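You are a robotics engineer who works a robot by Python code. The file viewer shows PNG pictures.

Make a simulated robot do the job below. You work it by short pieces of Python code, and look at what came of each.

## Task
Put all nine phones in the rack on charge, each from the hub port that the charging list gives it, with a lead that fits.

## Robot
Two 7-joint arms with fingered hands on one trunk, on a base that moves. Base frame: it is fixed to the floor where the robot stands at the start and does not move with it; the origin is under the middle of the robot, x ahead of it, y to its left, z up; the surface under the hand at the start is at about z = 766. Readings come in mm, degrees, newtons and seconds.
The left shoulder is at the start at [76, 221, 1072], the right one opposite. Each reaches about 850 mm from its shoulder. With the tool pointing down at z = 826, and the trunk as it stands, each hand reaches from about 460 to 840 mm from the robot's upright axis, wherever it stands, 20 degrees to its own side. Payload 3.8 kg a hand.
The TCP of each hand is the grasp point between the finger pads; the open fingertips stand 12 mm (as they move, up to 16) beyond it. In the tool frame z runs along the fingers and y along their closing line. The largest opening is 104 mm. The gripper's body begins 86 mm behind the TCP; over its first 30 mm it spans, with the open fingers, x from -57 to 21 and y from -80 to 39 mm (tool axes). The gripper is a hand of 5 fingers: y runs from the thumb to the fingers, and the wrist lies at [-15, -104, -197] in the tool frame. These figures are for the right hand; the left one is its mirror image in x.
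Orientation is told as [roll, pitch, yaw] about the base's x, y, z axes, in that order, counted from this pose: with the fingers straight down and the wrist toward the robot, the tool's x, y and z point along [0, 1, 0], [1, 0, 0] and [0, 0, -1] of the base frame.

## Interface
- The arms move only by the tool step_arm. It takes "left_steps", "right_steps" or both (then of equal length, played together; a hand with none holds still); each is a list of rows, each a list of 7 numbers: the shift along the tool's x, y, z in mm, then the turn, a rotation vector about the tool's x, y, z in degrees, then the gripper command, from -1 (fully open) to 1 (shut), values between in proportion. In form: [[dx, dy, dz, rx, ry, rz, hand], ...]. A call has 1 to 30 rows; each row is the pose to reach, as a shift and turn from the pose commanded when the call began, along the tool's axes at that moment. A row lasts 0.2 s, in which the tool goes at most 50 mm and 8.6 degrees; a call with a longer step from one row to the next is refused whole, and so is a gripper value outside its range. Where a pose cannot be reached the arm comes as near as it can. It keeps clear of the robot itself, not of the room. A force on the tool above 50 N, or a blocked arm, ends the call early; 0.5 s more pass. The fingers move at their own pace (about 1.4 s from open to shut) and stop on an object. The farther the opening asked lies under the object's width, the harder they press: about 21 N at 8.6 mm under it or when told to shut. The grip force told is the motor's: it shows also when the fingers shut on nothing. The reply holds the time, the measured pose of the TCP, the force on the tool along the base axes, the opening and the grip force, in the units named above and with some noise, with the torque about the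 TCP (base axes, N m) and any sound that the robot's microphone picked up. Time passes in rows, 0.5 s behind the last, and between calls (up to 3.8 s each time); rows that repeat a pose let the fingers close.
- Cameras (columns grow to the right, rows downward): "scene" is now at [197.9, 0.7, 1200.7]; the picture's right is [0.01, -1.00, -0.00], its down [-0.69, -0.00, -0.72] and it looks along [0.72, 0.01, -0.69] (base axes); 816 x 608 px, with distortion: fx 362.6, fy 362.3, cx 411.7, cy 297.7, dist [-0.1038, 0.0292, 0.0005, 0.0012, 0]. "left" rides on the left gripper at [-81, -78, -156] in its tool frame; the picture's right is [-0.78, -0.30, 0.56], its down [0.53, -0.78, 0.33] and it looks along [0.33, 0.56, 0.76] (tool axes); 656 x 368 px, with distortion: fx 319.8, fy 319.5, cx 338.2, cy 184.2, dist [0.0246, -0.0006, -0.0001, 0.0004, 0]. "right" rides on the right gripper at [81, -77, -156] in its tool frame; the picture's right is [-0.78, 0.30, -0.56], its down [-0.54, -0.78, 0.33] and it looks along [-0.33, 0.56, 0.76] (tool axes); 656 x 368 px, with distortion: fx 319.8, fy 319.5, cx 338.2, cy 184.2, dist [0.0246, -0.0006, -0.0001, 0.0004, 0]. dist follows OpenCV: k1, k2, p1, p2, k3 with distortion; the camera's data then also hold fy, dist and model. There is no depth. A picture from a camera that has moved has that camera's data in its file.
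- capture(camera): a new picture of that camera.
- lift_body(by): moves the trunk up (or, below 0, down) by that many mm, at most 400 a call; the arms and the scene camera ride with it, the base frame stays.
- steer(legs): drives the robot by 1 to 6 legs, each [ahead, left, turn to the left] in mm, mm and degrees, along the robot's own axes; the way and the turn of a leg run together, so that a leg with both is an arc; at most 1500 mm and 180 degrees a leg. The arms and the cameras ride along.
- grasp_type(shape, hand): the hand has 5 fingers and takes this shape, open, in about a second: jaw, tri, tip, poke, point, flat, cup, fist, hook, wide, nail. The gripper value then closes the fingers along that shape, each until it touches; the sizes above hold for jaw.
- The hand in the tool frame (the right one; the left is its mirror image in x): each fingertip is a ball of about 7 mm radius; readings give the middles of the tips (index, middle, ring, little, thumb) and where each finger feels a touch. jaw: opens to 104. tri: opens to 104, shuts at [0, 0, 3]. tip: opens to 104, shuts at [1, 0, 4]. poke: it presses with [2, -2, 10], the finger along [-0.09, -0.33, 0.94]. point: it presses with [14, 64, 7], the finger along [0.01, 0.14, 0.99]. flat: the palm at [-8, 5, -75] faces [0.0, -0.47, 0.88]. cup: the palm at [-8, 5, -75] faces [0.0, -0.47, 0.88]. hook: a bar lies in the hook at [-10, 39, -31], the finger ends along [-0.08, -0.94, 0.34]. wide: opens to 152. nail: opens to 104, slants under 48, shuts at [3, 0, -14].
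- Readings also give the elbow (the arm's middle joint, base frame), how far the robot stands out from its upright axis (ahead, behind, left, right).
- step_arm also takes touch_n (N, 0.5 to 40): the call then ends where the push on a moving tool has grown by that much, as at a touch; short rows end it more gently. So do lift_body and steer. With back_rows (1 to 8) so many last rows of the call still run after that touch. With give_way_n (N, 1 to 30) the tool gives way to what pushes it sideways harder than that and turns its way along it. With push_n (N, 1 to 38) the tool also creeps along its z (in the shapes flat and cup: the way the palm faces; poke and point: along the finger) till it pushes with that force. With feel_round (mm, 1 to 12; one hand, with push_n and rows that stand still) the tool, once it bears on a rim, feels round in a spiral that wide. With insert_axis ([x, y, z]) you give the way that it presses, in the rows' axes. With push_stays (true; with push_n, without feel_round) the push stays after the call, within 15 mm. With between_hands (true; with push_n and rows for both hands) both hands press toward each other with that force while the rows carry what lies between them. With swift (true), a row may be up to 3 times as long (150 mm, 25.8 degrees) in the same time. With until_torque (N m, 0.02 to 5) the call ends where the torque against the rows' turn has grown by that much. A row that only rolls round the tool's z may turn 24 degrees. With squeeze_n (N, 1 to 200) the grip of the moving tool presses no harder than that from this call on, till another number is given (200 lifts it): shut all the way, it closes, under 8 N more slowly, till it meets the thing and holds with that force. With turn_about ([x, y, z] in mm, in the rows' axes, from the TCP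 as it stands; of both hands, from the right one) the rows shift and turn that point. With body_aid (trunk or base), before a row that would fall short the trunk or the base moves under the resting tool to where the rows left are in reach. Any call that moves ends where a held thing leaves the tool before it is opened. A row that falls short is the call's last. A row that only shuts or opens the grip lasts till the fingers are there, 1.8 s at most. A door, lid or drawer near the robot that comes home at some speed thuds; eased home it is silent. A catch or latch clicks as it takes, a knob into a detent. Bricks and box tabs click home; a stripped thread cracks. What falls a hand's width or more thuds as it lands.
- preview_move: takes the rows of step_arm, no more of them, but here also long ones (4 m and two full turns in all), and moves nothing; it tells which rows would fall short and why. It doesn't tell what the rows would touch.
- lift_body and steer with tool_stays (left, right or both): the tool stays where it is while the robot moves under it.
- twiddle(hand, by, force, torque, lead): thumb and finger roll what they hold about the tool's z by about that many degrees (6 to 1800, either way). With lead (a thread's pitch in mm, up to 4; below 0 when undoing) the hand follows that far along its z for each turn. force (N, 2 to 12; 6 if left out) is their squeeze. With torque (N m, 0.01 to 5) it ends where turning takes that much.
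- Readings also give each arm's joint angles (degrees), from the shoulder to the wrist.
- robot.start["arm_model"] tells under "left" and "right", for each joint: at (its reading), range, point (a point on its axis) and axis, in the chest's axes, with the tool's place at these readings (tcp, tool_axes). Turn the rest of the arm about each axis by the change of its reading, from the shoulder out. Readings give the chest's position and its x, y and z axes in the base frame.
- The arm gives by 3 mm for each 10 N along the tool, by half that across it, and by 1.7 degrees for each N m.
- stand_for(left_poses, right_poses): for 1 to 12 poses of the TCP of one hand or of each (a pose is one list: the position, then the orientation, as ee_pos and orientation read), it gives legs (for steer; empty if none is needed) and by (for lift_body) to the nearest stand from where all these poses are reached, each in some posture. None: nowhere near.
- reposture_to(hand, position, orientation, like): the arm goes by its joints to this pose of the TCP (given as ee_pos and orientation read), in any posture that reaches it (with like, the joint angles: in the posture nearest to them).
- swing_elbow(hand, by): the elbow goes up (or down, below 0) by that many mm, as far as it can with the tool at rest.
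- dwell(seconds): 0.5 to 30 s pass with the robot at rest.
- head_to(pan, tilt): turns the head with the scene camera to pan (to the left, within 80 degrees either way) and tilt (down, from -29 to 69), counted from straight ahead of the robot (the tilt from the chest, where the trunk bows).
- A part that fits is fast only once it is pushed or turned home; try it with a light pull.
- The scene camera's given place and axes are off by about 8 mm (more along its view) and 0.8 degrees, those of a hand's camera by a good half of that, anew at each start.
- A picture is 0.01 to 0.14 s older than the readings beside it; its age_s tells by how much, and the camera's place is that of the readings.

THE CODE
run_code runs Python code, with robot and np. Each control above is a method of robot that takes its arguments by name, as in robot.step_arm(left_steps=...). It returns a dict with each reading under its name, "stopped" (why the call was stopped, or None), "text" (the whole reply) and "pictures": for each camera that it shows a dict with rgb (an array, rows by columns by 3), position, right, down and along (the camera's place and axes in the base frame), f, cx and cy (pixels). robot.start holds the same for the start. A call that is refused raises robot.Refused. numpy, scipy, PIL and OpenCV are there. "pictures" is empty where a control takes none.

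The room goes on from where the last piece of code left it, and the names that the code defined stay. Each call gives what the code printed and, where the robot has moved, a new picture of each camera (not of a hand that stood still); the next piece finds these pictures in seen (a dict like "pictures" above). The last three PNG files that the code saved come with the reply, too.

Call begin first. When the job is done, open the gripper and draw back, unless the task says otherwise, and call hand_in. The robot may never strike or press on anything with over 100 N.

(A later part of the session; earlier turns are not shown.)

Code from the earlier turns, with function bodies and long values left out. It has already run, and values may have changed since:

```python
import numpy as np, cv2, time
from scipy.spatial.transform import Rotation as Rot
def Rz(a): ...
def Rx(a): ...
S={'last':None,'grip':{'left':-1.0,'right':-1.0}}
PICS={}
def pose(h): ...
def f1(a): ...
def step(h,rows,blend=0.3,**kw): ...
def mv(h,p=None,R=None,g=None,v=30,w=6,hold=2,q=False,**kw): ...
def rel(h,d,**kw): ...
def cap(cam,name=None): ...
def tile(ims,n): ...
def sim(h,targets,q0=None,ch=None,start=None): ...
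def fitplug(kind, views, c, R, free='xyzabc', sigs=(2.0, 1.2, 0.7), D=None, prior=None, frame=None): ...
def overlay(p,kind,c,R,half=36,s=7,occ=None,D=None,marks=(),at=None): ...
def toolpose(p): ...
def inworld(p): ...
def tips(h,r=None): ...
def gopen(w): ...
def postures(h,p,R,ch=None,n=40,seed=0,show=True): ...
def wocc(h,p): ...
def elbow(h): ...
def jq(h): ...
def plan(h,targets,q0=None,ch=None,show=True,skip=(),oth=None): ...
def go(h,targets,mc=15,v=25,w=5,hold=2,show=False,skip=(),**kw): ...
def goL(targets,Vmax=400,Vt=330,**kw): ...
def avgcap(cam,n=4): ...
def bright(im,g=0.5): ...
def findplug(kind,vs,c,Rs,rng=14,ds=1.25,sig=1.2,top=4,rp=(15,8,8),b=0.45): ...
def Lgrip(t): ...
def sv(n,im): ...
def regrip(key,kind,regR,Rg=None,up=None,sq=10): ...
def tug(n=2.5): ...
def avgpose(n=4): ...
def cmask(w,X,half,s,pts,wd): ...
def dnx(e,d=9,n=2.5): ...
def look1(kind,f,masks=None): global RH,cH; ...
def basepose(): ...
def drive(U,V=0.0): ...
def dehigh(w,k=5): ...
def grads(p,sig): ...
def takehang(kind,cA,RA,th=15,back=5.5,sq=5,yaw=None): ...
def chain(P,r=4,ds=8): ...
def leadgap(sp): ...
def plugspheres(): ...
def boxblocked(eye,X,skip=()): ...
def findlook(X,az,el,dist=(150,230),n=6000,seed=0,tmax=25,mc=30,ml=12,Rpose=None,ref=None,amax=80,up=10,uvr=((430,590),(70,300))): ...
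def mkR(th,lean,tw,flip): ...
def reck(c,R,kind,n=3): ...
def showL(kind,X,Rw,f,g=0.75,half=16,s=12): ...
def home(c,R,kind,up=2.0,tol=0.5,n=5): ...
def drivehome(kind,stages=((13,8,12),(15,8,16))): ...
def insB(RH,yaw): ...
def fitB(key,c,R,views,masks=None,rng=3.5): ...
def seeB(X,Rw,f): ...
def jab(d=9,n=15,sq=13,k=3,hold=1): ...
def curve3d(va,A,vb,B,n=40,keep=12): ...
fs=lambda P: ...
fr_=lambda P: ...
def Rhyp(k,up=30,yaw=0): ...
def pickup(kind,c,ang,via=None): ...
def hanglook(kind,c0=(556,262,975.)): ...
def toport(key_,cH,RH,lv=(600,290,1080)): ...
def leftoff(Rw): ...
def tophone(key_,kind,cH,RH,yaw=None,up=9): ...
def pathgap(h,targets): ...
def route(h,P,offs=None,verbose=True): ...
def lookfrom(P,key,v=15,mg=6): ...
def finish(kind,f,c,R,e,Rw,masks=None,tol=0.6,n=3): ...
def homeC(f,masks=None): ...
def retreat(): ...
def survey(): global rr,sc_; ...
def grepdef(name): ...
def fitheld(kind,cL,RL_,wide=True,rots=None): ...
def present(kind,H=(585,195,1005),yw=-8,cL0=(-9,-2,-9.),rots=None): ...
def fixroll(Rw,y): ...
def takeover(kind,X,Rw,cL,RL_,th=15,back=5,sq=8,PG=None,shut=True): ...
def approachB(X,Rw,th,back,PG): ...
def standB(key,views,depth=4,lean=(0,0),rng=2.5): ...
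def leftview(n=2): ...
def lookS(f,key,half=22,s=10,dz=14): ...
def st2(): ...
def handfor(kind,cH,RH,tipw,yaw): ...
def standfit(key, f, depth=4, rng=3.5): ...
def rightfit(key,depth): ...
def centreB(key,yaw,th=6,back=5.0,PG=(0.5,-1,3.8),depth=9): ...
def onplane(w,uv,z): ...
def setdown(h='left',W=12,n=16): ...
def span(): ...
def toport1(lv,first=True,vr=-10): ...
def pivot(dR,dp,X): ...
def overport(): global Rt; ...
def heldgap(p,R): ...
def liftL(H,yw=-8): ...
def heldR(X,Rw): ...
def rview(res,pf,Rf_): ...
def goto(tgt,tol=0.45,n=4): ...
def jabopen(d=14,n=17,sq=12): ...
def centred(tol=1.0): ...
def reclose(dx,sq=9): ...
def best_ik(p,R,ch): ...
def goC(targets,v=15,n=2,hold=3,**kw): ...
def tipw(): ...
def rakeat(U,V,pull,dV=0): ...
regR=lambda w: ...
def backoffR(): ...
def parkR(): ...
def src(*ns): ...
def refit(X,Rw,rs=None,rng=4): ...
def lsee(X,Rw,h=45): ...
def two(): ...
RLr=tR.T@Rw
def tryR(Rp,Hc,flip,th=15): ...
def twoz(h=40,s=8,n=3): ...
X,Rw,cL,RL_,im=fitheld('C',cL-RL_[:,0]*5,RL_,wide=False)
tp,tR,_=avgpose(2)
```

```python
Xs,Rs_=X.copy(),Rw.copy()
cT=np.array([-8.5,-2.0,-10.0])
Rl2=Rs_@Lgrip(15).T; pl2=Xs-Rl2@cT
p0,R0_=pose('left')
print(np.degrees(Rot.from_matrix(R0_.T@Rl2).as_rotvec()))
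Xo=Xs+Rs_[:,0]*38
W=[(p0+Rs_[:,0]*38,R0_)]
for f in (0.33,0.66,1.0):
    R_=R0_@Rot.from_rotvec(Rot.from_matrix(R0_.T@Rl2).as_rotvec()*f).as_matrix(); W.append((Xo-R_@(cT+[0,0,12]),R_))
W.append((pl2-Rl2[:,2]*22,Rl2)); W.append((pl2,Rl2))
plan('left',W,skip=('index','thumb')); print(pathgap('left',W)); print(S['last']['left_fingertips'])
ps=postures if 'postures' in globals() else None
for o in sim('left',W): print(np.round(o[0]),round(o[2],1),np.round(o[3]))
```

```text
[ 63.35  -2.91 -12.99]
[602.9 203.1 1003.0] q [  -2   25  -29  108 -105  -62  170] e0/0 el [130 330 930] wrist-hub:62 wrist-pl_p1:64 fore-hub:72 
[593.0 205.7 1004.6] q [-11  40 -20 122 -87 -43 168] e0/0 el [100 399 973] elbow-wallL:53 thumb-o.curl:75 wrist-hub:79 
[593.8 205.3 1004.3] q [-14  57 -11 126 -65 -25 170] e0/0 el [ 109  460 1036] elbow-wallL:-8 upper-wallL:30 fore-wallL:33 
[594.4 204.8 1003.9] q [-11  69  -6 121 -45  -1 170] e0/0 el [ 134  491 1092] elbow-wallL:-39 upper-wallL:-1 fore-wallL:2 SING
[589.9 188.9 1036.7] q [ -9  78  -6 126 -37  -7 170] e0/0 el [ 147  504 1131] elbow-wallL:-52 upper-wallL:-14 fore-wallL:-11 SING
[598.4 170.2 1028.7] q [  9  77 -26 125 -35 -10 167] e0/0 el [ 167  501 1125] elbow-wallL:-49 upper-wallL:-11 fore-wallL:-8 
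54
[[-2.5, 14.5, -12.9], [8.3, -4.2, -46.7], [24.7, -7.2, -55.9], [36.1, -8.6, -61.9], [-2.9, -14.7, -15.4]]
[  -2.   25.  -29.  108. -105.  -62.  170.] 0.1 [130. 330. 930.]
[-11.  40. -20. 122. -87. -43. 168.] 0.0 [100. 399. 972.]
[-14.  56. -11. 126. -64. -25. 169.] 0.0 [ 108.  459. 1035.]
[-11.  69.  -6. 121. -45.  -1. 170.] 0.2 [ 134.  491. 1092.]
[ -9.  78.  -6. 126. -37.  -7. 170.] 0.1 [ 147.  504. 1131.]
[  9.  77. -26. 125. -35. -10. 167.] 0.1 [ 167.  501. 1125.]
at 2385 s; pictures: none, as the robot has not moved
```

```python
step('left',[[0,0,0,0,0,0,gopen(27)]]*2,squeeze_n=200)
go('left',(p0+Rs_[:,0]*18-R0_[:,2]*14,R0_),v=5,hold=0,touch_n=3,skip=('index','thumb'),mc=5)
Xo=Xs+Rs_[:,0]*20; dv=Rot.from_matrix(R0_.T@Rl2).as_rotvec()
for f in (0,0.17,0.34,0.5,0.67,0.84,1.0):
    R_=R0_@Rot.from_rotvec(dv*f).as_matrix()
    goL((Xo-R_@(cT+[0,0,28]),R_),v=10,w=4,hold=0,touch_n=4); print(f,f1(elbow('left')),np.round(jq('left')))
st2(); sv('a.png',two())
```

```text
0 [97.9 314.2 925.4] [  -9.   21.  -24.  115. -110.  -57.  169.]
0.17 [77.1 340.4 938.2] [ -14.   26.  -19.  122. -101.  -46.  167.]
0.34 [68.3 369.0 957.4] [-17.  32. -13. 127. -88. -34. 163.]
0.5 [55.5 361.3 958.3] [-20.  30.  -3. 130. -67. -17. 148.]
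0.67 [64.3 392.2 975.6] [-20.  36.   3. 131. -18. -11. 110.]
0.84 [78.7 338.5 938.1] [-13.  23.  12. 128.  64. -28.  28.]
1.0 [107.3 373.1 952.2] [ -8.  31.  13. 124.  75. -36.  27.]
R tips [0.5 8.9 2.5] [0.2 -8.4 1.5] [[0.9, 2.5, 3.6], None, None, None, [-0.4, -1.3, 2.7]] gf 8.3 F [-0.2 -0.6 -0.3] L None [0.3 -0.2 -0.1]
at 2403 s; pictures: scene, left, a.png
```

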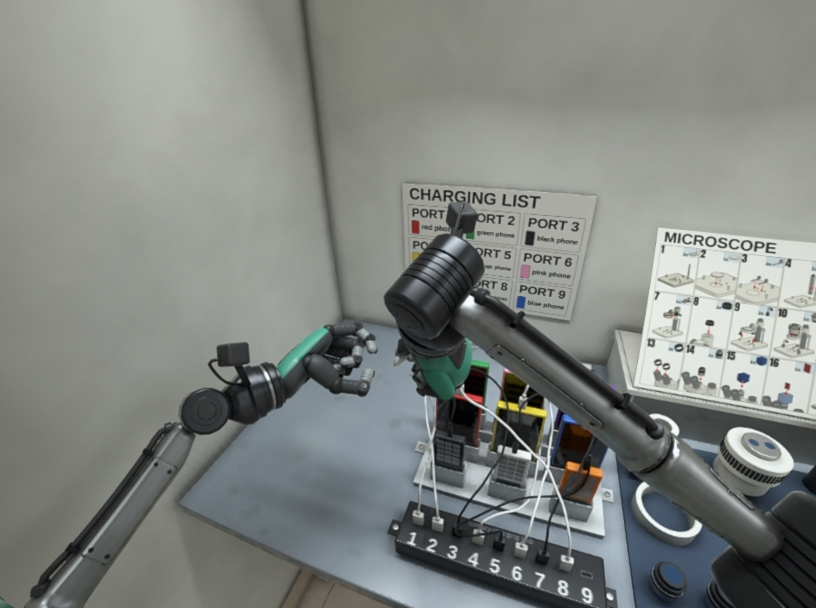

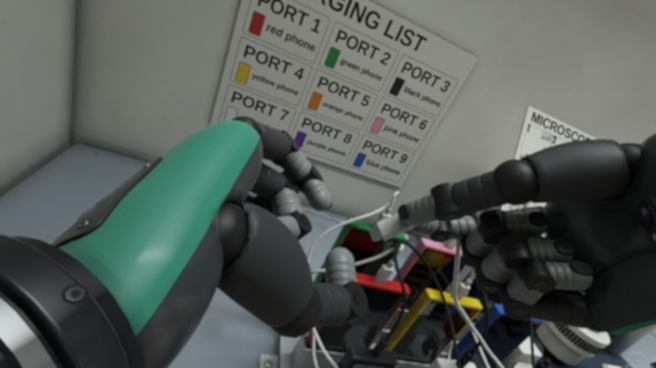

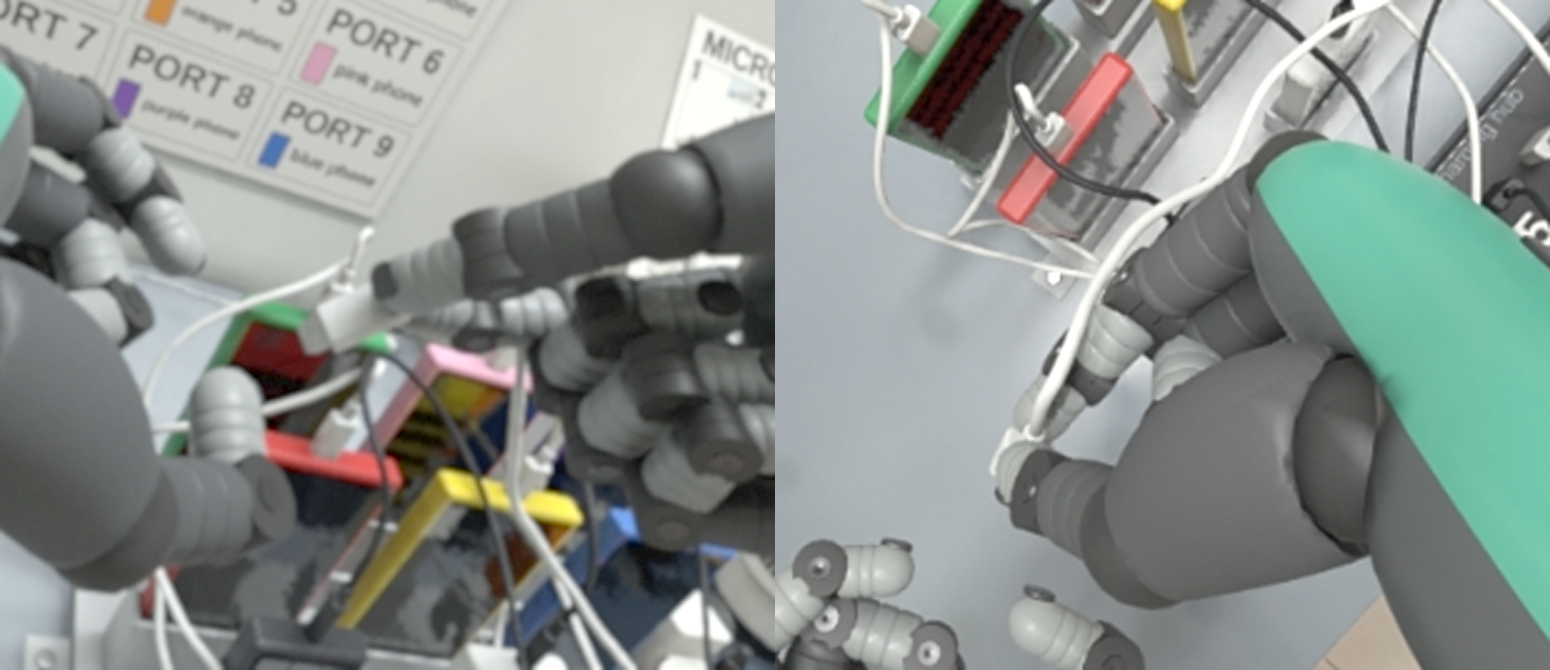

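```python
goL((pl2-Rl2[:,2]*14,Rl2),v=5,hold=3,touch_n=3,skip=('index','thumb'),mc=5)
def fit3(X,Rw,rs=(0,),rng=3):
    l=avgcap('left',3); r=avgcap('right',3); s=avgcap('scene',3); l['rgb']=bright(l['rgb'],0.7); wl=inworld(l); wr=inworld(r)
    occ=np.vstack([wocc('left',l),wocc('right',r)])
    X2,R2,sc,cs,e=findplug('C',[(wl,occ),(wr,occ)],X,[Rw@Rx(a) for a in rs],rng=rng,ds=0.8,top=3,rp=(8,6,4))
    tp,tR=toolpose(l); tq,tQ=toolpose(r)
    print('fit',f1(X2),'sc %.2f'%sc,f1(e),'| left c',f1(tR.T@(X2-tp)),'ax',(tR.T@R2)[:,0],'w',(tR.T@R2)[:,1],'| right c',f1(tQ.T@(X2-tq)),'ax',(tQ.T@R2)[:,0],'w',(tQ.T@R2)[:,1])
    return X2,R2,tile([overlay(wl,'C',cs[0],R2,40,6,occ),overlay(wr,'C',cs[1],R2,30,8,occ),overlay(s,'C',X2,R2,20,12,occ)],3)
X,Rw,im=fit3(Xs,Rs_,(-10,0,10)); sv('a.png',im); st2()
```

```text
fit [591.5 175.8 1040.0] sc 1.29 [0.7 0.6] | left c [-9.9 -0.9 3.9] ax [ 0.96  0.02 -0.29] w [0.02 0.99 0.12] | right c [-2.9 -0.9 14.9] ax [-0.37  0.02  0.93] w [0.93 0.05 0.36]
R tips [0.5 8.9 2.5] [0.2 -8.4 1.5] [[0.7, 2.4, 3.4], None, None, None, [0.2, -2.1, 3.2]] gf 7.6 F [-0.1 0.3 0.7] L None [0.2 0.1 0.1]
at 2405 s; pictures: scene, left, a.png
```

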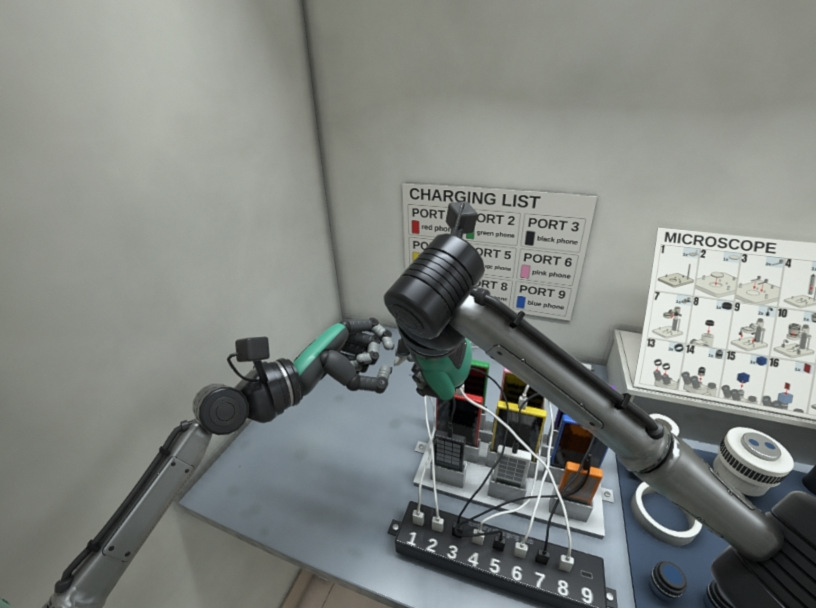

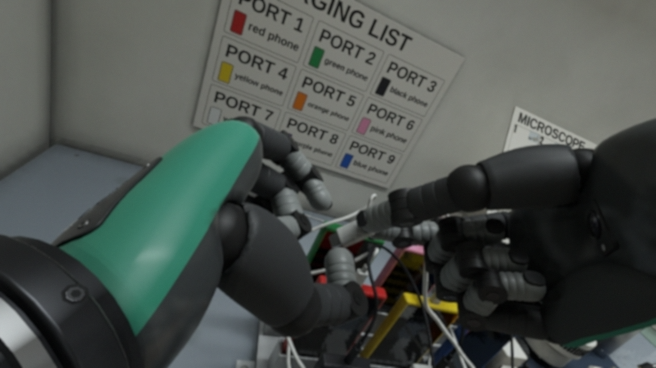

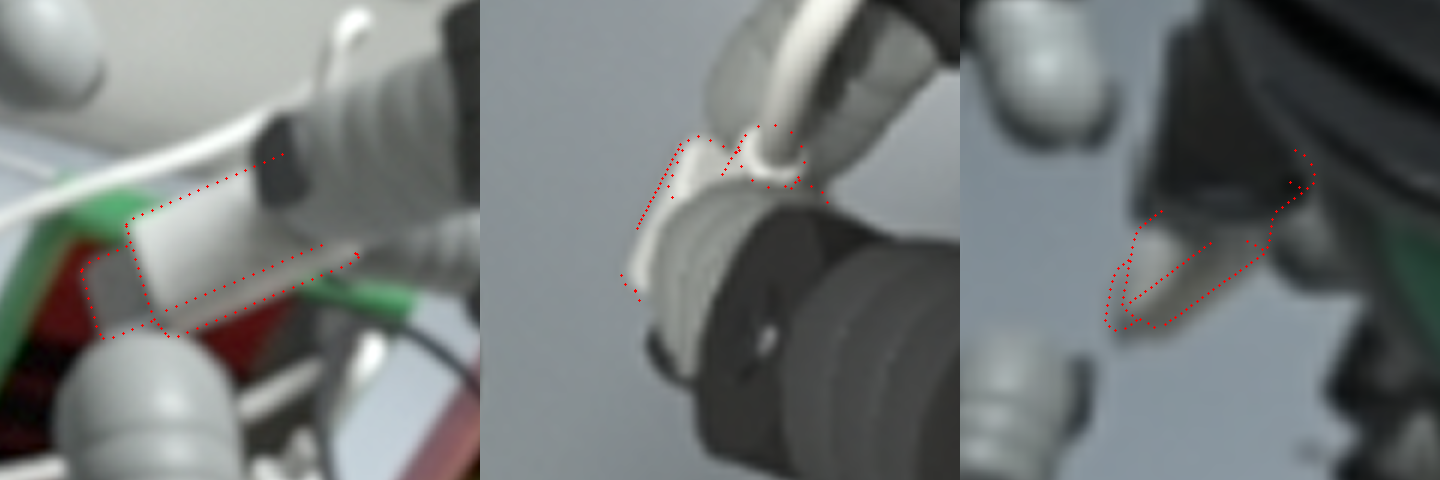

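```python
cT=np.array([-8.7,-2.0,-10.5])
p,Rc=pose('left'); mv('left',p+Rc@(np.array([-9.9,-0.9,3.9])-cT),v=3,hold=3,q=True,touch_n=2.5)
step('left',[[0,0,0,0,0,0,gopen(19)]]*3,squeeze_n=5)
X,Rw,im=fit3(X,Rw,(-8,0,8)); sv('a.png',im); st2(); print(tips('left'))
```

```text
fit [590.5 175.7 1040.8] sc 1.14 [0.3 0.2] | left c [-8.7 -2.4 -13.3] ax [ 0.93  0.01 -0.36] w [0.02 1.   0.07] | right c [-3.5 -1.8 14.1] ax [-0.38 -0.05  0.92] w [ 0.92 -0.    0.38]
R tips [0.5 8.9 2.5] [0.2 -8.4 1.5] [[0.7, 3.0, 4.5], None, None, None, [-0.4, -2.0, 2.5]] gf 8.5 F [0.1 0.2 -0.1] L None [0.1 -0.2 -0.0]
(array([ -2.9,  16.9, -13.2]), array([ -1.7, -17.2, -15.2]))
at 2408 s; pictures: scene, left, a.png
```

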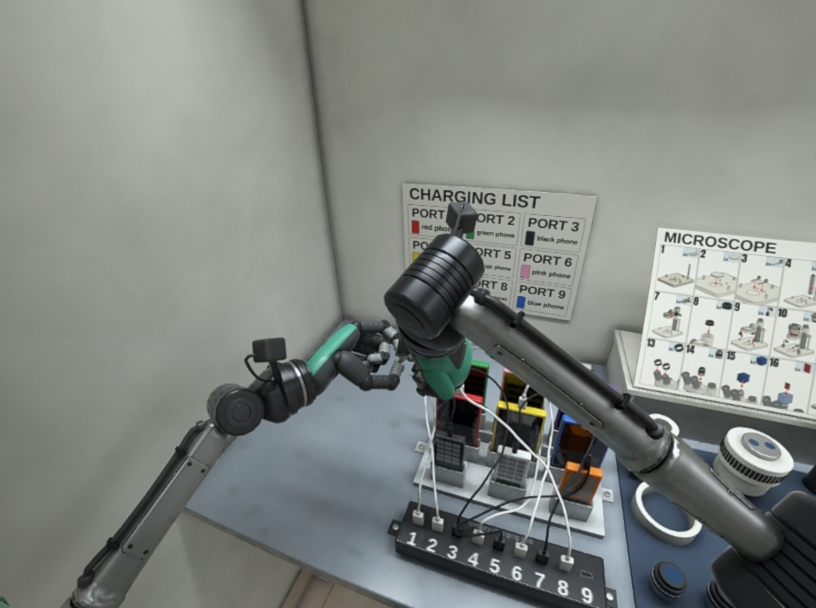

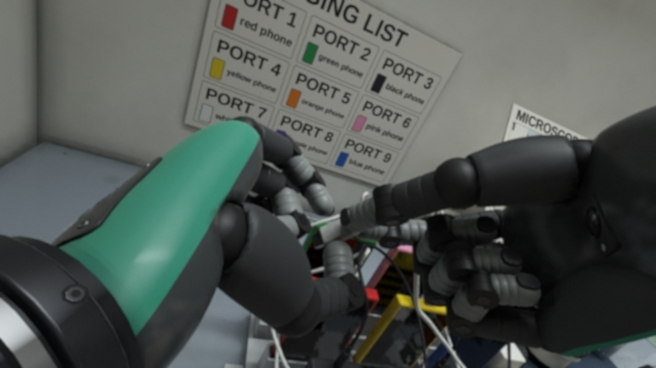

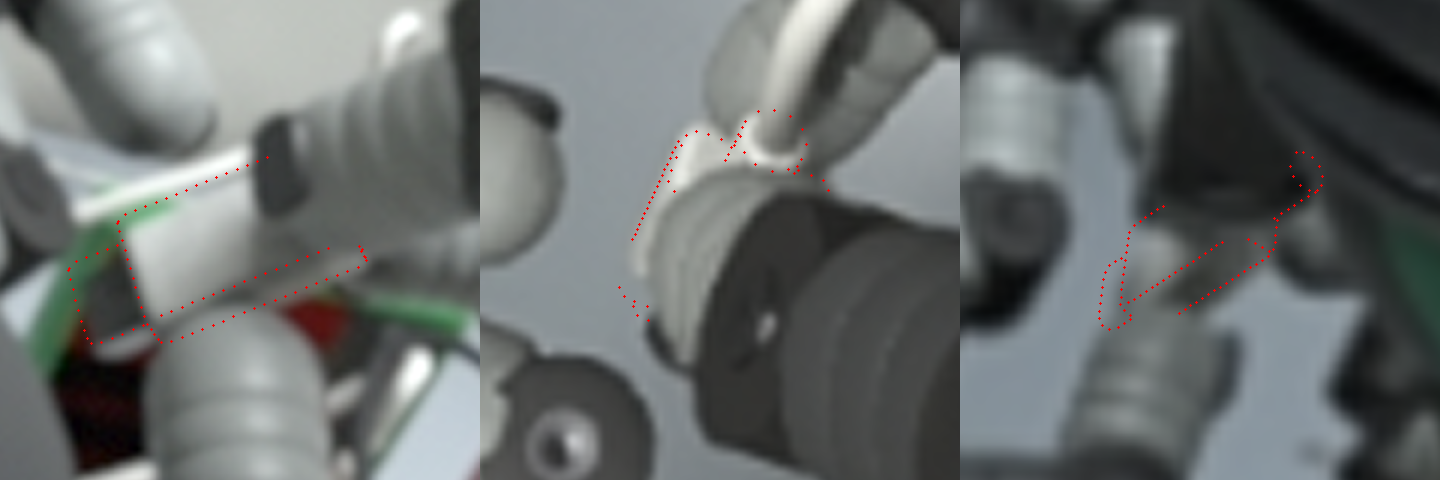

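```python
p,Rc=pose('left'); mv('left',p+Rc@[0,0,-1.2],v=3,hold=2,q=True)
step('left',[[0,0,0,0,0,0,1]]*6,squeeze_n=5); st2(); print(tips('left'),S['last']['left_gripper_force'])
X,Rw,im=fit3(X,Rw,(-8,0,8)); sv('a.png',im)
```

```text
R tips [1.8 7.5 3.2] [0.2 -8.4 1.5] [[0.3, 2.9, 4.8], None, None, None, [0.9, -2.5, 2.4]] gf 3.8 F [-0.1 -0.3 -0.0] L [[-3.7, 3.0, -12.5], None, None, None, [-2.8, -8.2, -12.2]] [-0.1 0.4 0.1]
(array([ -4.3,   8.4, -13.3]), array([ -3.1, -13.6, -15.4])) 5.0
fit [590.7 175.5 1041.0] sc 1.23 [0.1 0.1] | left c [-9.3 -3.4 -12.2] ax [ 0.94 -0.03 -0.34] w [0.04 1.   0.01] | right c [-3.3 -2.0 14.1] ax [-0.42 -0.03  0.91] w [ 0.91 -0.05  0.42]
at 2411 s; pictures: scene, left, a.png
```

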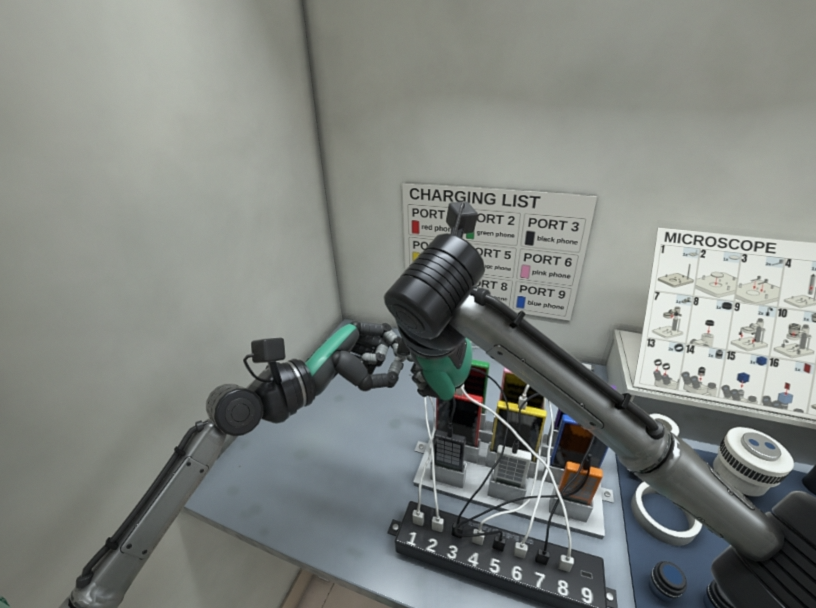

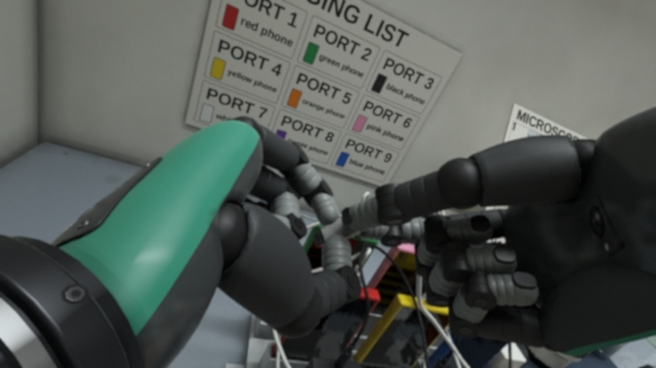

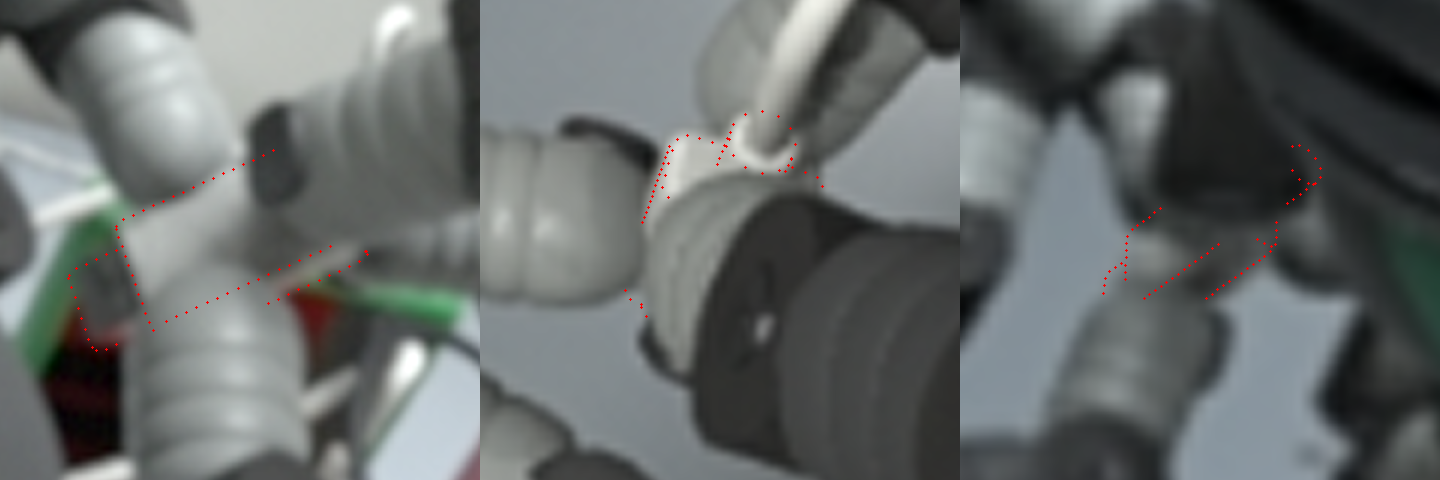

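```python
step('left',[[0,0,0,0,0,0,1]]*3,squeeze_n=12); st2(); print(tips('left'),S['last']['left_gripper_force'])
step('right',[[0,0,0,0,0,0,gopen(10)]]*3,squeeze_n=8); st2()
step('right',[[0,0,0,0,0,0,gopen(17)]]*2,squeeze_n=8); st2()
X,Rw,im=fit3(X,Rw,(-8,0,8)); sv('a.png',im)
```

```text
R tips [1.2 7.8 3.5] [-1.5 -7.9 2.1] [[-0.2, 3.6, 5.4], None, None, None, [-0.2, -3.0, 1.7]] gf 5.0 F [0.5 -1.0 0.1] L [[-6.2, 2.5, -11.3], None, None, None, [-6.3, -9.2, -9.6]] [-0.3 1.1 -0.1]
(array([ -5.7,   7. , -13.2]), array([ -3.4, -13.3, -14.4])) 12.3
R tips [0.8 12.5 3.9] [0.3 -12.7 2.7] None gf 0.0 F [-0.1 -0.8 0.2] L [[-6.0, 2.5, -11.4], None, None, None, [-5.7, -8.4, -9.1]] [0.0 1.0 -0.1]
R tips [-0.1 15.0 3.9] [0.1 -16.6 2.6] None gf 0.0 F [-0.2 0.0 0.1] L [[-6.1, 2.0, -10.7], None, None, None, [-5.5, -8.9, -9.1]] [-0.0 -0.2 -0.2]
fit [589.4 174.5 1041.8] sc 1.08 [0.2 0.2] | left c [-10.6 -4.6 -12.3] ax [ 0.97  0.01 -0.22] w [-0.03  1.   -0.07] | right c [-3.9 -2.0 12.2] ax [-0.37  0.09  0.92] w [ 0.91 -0.15  0.38]
at 2414 s; pictures: scene, right, left, a.png
```

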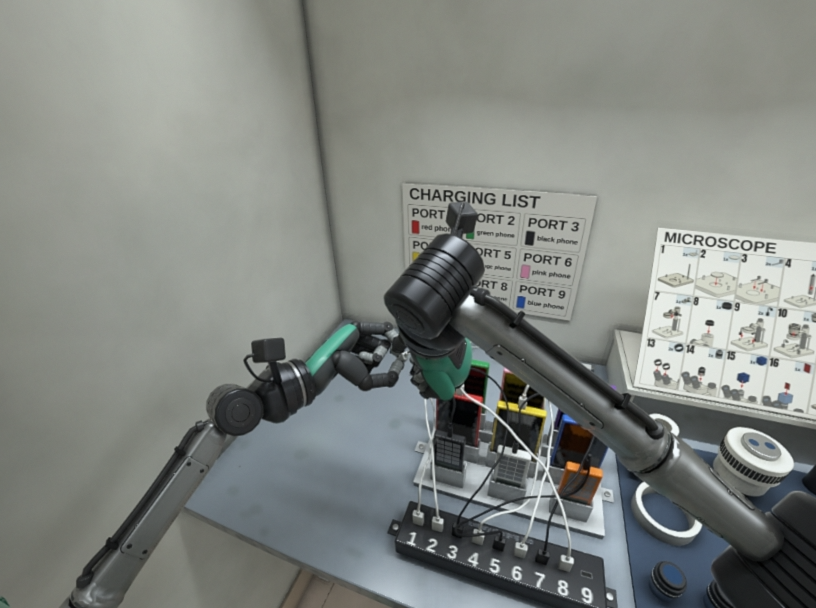

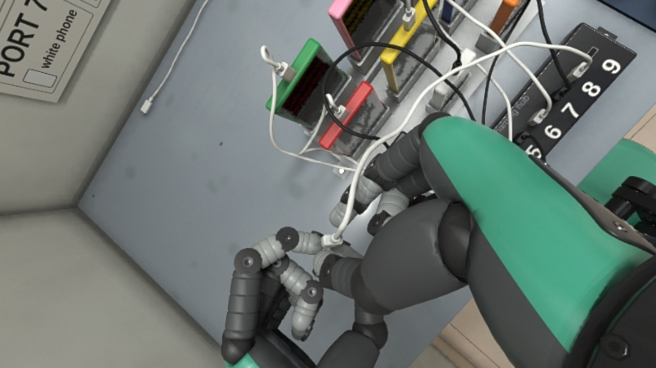

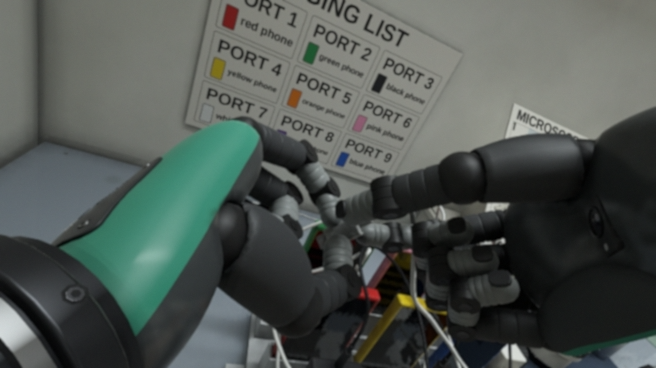

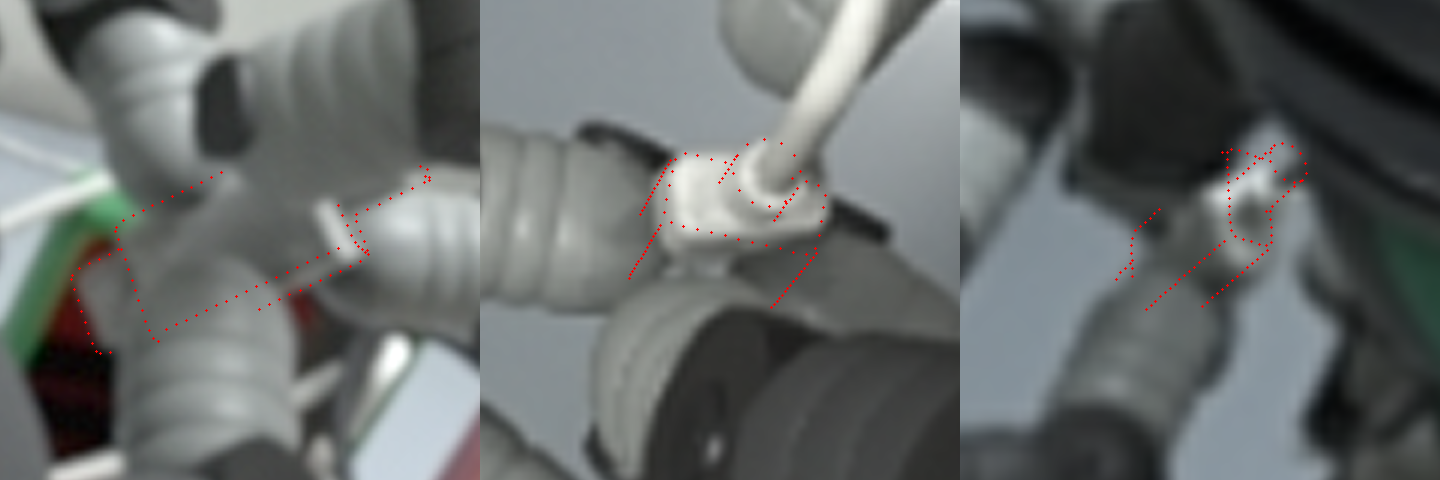

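```python
step('right',[[0,0,0,0,0,0,gopen(26)]]*2,squeeze_n=200)
p,Rc=pose('right'); go('right',(p+Rc@[-10,0,-10],Rc),v=4,hold=3,touch_n=3,skip=('index','thumb'),mc=5); st2()
X,Rw,cL,RL_,im=fitheld('C',np.array([-9.5,-3.5,-11]),Lgrip(15),wide=True); sv('a.png',im); sv('b.png',twoz())
```

```text
R tips [-0.4 19.6 3.3] [-0.2 -20.2 2.6] None gf 0.0 F [0.1 0.0 0.1] L [[-4.5, 2.5, -10.2], None, None, None, [-0.4, -8.7, -8.2]] [0.2 0.0 -0.1]
held: in left c [-8.5 -3.9 -9.7] axis [ 0.97 -0.01 -0.25] width [-0.07  0.94 -0.34] sc 1.23 [1.7 1.5]
at 2417 s; pictures: scene, right, a.png, b.png
```

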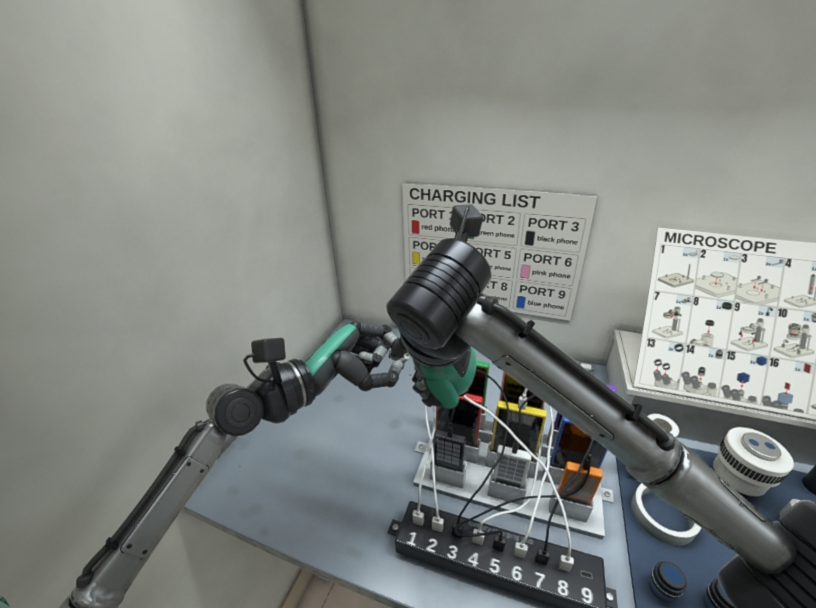

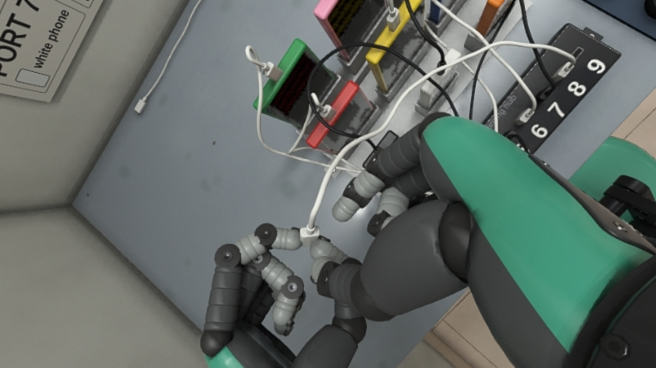

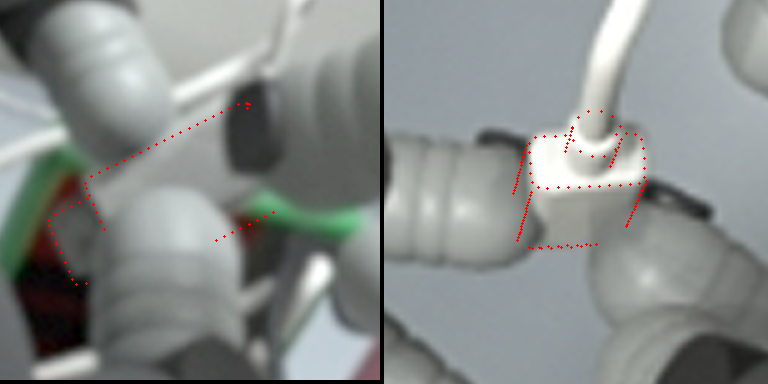

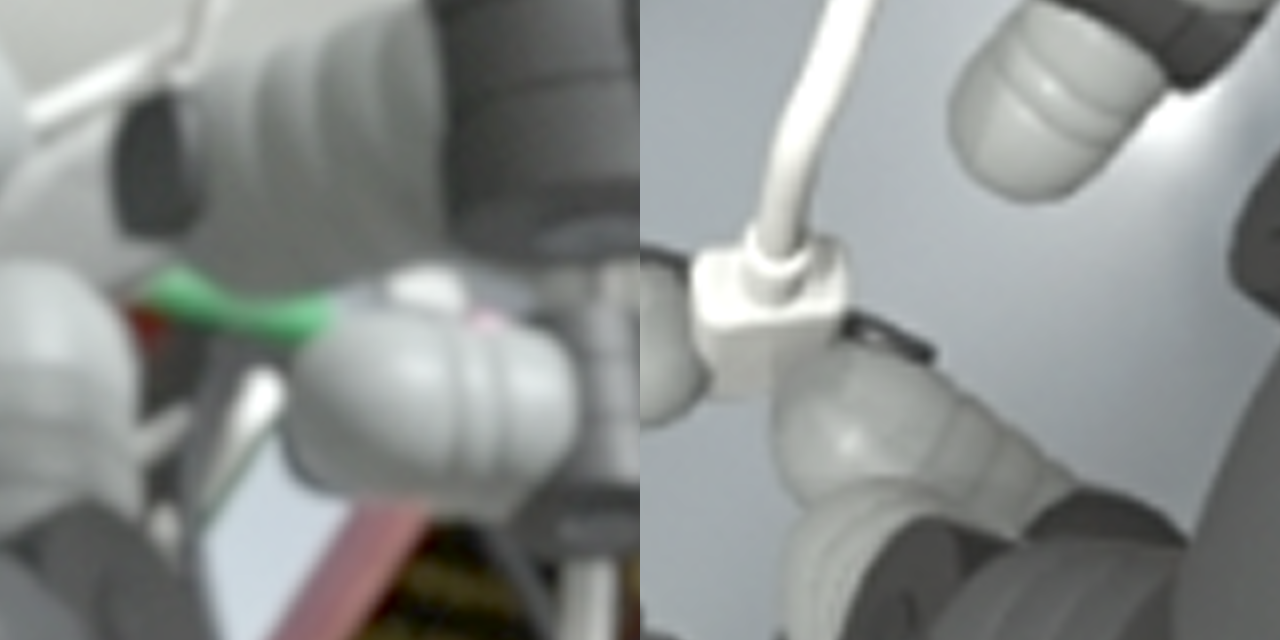

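```python
X,Rw,cH,RH,im=takeover('C',X,Rw,cL,RL_,18,5.5,8,shut=False); st2()
print(f1(cH),RH)
sv('a.png',im); sv('b.png',twoz())
```

```text
held: in left c [-8.8 -4.0 -9.6] axis [ 0.97 -0.08 -0.22] width [-0.01  0.94 -0.35] sc 1.21 [0.4 0.4]
held: in left c [-7.6 -3.8 -8.6] axis [ 0.98 -0.05 -0.21] width [-0.02  0.94 -0.33] sc 1.28 [1.2 1.1]
off [-1.0 -0.6 0.6]
held: in left c [-7.7 -2.2 -9.1] axis [ 0.97 -0.01 -0.22] width [-0.03  0.98 -0.2 ] sc 1.24 [0.8 0.7]
off [-0.1 0.0 1.4]
held: in left c [-3.3 -1.1 -8.2] axis [ 0.98  0.07 -0.19] width [-0.12  0.96 -0.25] sc 1.31 [2.4 2.2]
R tips [-0.4 19.6 3.3] [-0.2 -20.2 2.6] None gf 0.0 F [-0.4 -0.3 0.2] L [[-7.5, 3.1, -9.9], None, None, None, [-6.9, -7.5, -7.3]] [0.3 0.2 -0.2]
[-2.9 1.9 10.5] [[-0.18  0.98 -0.05]
 [ 0.08  0.07  0.99]
 [ 0.98  0.18 -0.1 ]]
at 2431 s; pictures: scene, right, a.png, b.png
```

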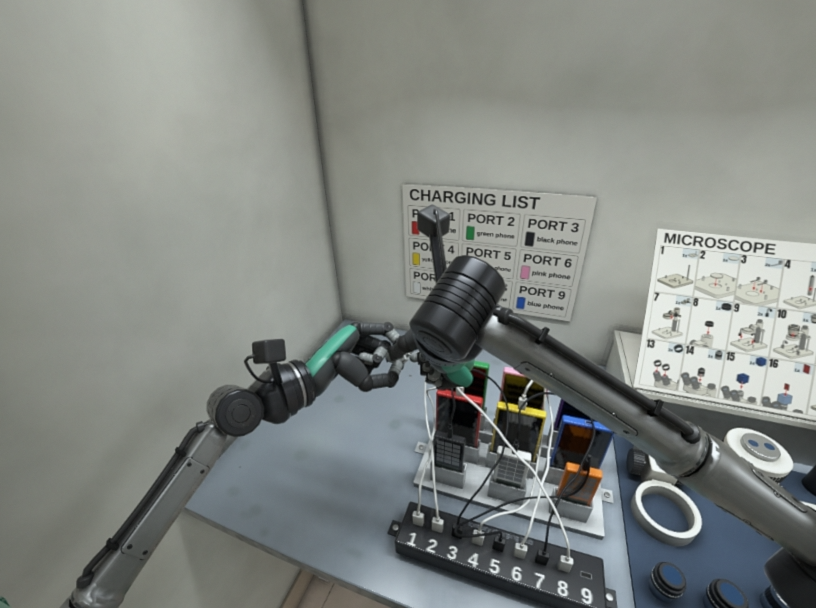

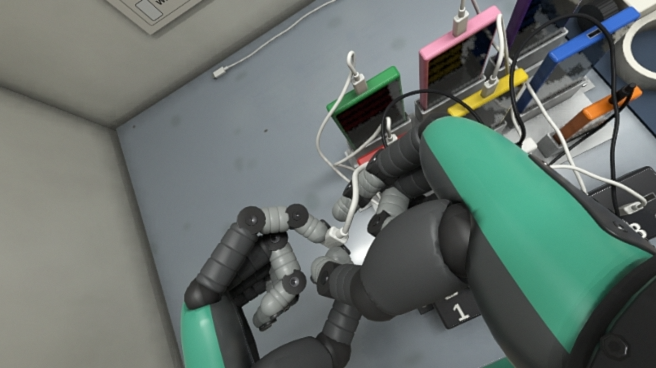

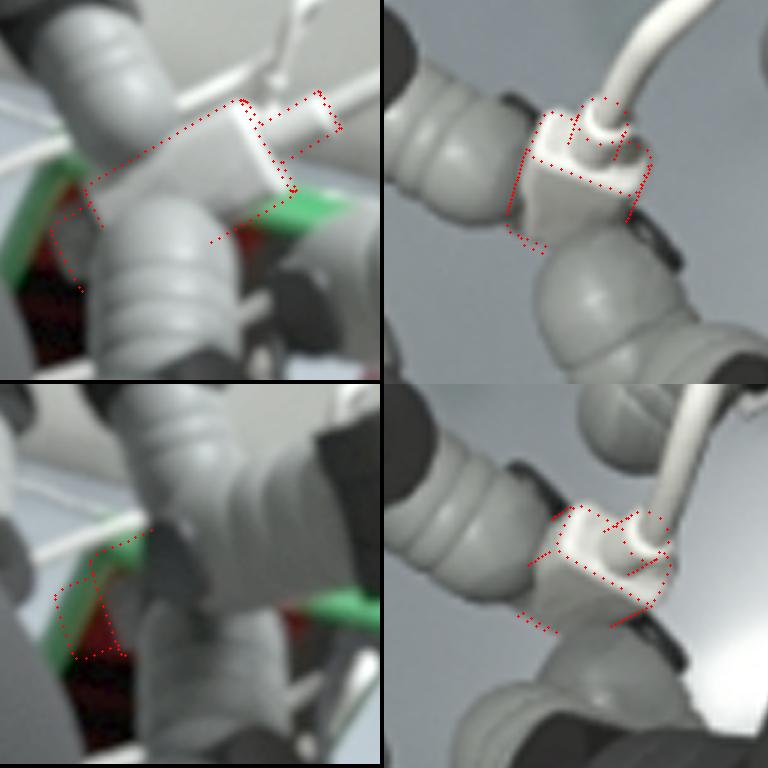

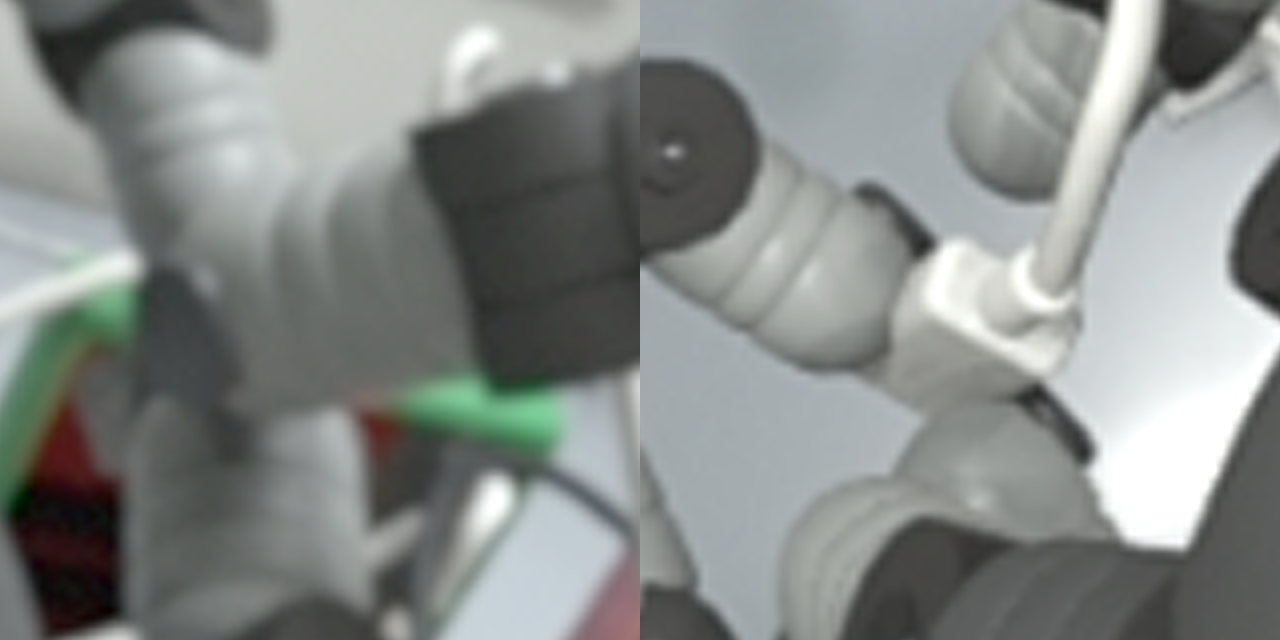

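```python
src('fitplug','fitmulti','wocc')
r=avgcap('right',4); wr=inworld(r); l=cap('left'); tpl,tRl=toolpose(l); occ=np.vstack([wocc('left',l),wocc('right',r)])
piv=np.array([-8.3,-3.5,-9.3])+np.array([0.97,-0.03,-0.23])*5.5
out=[]
for t in (-10,0,10,20,30):
  for b in (-8,0,8):
    for a in (-30,-20,-10):
        R_=tRl@Lgrip(t)@Rz(b)@Rx(a); c_=tpl+tRl@piv-R_[:,0]*5.5
        f=fitplug('C',[(wr,occ)],c_,R_,free='xyz',sigs=(1.4,0.9),prior=(1.2,1.2,1.2,9,9,9)); out.append((f[2],t,b,a,f[0],f[1],f[0]-c_))
out.sort(key=lambda o:-o[0]); tq,tQ=toolpose(r)
for o in out[:6]: print('%.2f'%o[0],o[1:4],f1(o[6]),'in right',f1(tQ.T@(o[4]-tq)),(tQ.T@o[5])[:,0],(tQ.T@o[5])[:,1])
sv('a.png',tile([overlay(wr,'C',o[4],o[5],25,10,occ) for o in out[:3]],3))
s=avgcap('scene',3); sv('b.png',cv2.resize(s['rgb'][300:608,350:660],None,fx=3,fy=3,interpolation=cv2.INTER_CUBIC))
```

```text
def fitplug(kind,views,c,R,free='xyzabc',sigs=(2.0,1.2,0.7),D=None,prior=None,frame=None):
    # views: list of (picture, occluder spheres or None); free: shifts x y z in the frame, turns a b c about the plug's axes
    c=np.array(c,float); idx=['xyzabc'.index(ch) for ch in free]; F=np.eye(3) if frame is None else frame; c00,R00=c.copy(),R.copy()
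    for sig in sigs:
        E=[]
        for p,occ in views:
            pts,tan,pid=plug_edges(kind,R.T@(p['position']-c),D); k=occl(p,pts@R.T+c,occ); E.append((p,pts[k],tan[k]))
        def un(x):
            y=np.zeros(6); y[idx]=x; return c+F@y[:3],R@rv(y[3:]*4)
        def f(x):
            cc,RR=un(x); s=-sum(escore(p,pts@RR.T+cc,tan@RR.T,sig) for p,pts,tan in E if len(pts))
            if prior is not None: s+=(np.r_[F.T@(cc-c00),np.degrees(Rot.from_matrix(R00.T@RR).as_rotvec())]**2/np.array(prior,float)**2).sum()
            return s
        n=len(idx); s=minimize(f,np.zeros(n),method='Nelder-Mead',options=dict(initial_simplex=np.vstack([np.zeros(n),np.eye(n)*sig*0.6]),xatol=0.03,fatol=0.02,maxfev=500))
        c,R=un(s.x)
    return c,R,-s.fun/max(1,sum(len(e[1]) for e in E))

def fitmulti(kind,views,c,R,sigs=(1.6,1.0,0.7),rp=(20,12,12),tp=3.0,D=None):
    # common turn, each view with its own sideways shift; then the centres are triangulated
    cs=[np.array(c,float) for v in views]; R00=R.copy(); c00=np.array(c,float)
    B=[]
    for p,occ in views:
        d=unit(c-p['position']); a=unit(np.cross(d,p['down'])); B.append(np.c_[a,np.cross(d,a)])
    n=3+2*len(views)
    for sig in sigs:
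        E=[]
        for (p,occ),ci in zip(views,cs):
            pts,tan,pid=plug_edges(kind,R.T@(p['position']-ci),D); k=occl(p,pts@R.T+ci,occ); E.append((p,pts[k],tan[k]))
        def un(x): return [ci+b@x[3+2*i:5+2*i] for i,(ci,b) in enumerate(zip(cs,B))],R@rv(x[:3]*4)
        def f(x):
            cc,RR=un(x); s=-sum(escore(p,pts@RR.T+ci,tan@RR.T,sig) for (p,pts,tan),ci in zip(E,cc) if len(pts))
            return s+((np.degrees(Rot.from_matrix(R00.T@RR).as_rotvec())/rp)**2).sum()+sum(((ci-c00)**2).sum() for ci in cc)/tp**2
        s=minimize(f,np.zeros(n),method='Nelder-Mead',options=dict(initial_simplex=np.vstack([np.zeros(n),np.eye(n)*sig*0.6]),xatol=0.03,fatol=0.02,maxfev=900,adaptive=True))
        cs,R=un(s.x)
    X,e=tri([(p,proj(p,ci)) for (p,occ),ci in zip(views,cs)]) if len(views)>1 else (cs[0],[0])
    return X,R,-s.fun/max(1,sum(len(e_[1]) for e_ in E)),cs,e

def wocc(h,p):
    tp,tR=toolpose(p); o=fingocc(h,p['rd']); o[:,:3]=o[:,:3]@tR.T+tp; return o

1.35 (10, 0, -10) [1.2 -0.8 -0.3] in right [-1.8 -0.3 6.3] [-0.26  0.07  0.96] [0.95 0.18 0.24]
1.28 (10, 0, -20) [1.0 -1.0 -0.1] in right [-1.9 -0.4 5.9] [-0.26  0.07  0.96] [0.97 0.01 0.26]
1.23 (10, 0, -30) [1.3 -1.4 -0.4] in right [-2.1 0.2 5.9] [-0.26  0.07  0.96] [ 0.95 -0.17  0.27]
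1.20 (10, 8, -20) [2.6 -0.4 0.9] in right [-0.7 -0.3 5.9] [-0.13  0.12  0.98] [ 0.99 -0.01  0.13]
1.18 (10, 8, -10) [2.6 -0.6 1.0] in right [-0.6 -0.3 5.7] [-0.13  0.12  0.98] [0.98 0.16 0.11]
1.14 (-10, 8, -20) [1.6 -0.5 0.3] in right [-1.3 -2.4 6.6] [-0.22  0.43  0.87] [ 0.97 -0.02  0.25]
at 2431 s; pictures: a.png, b.png
```

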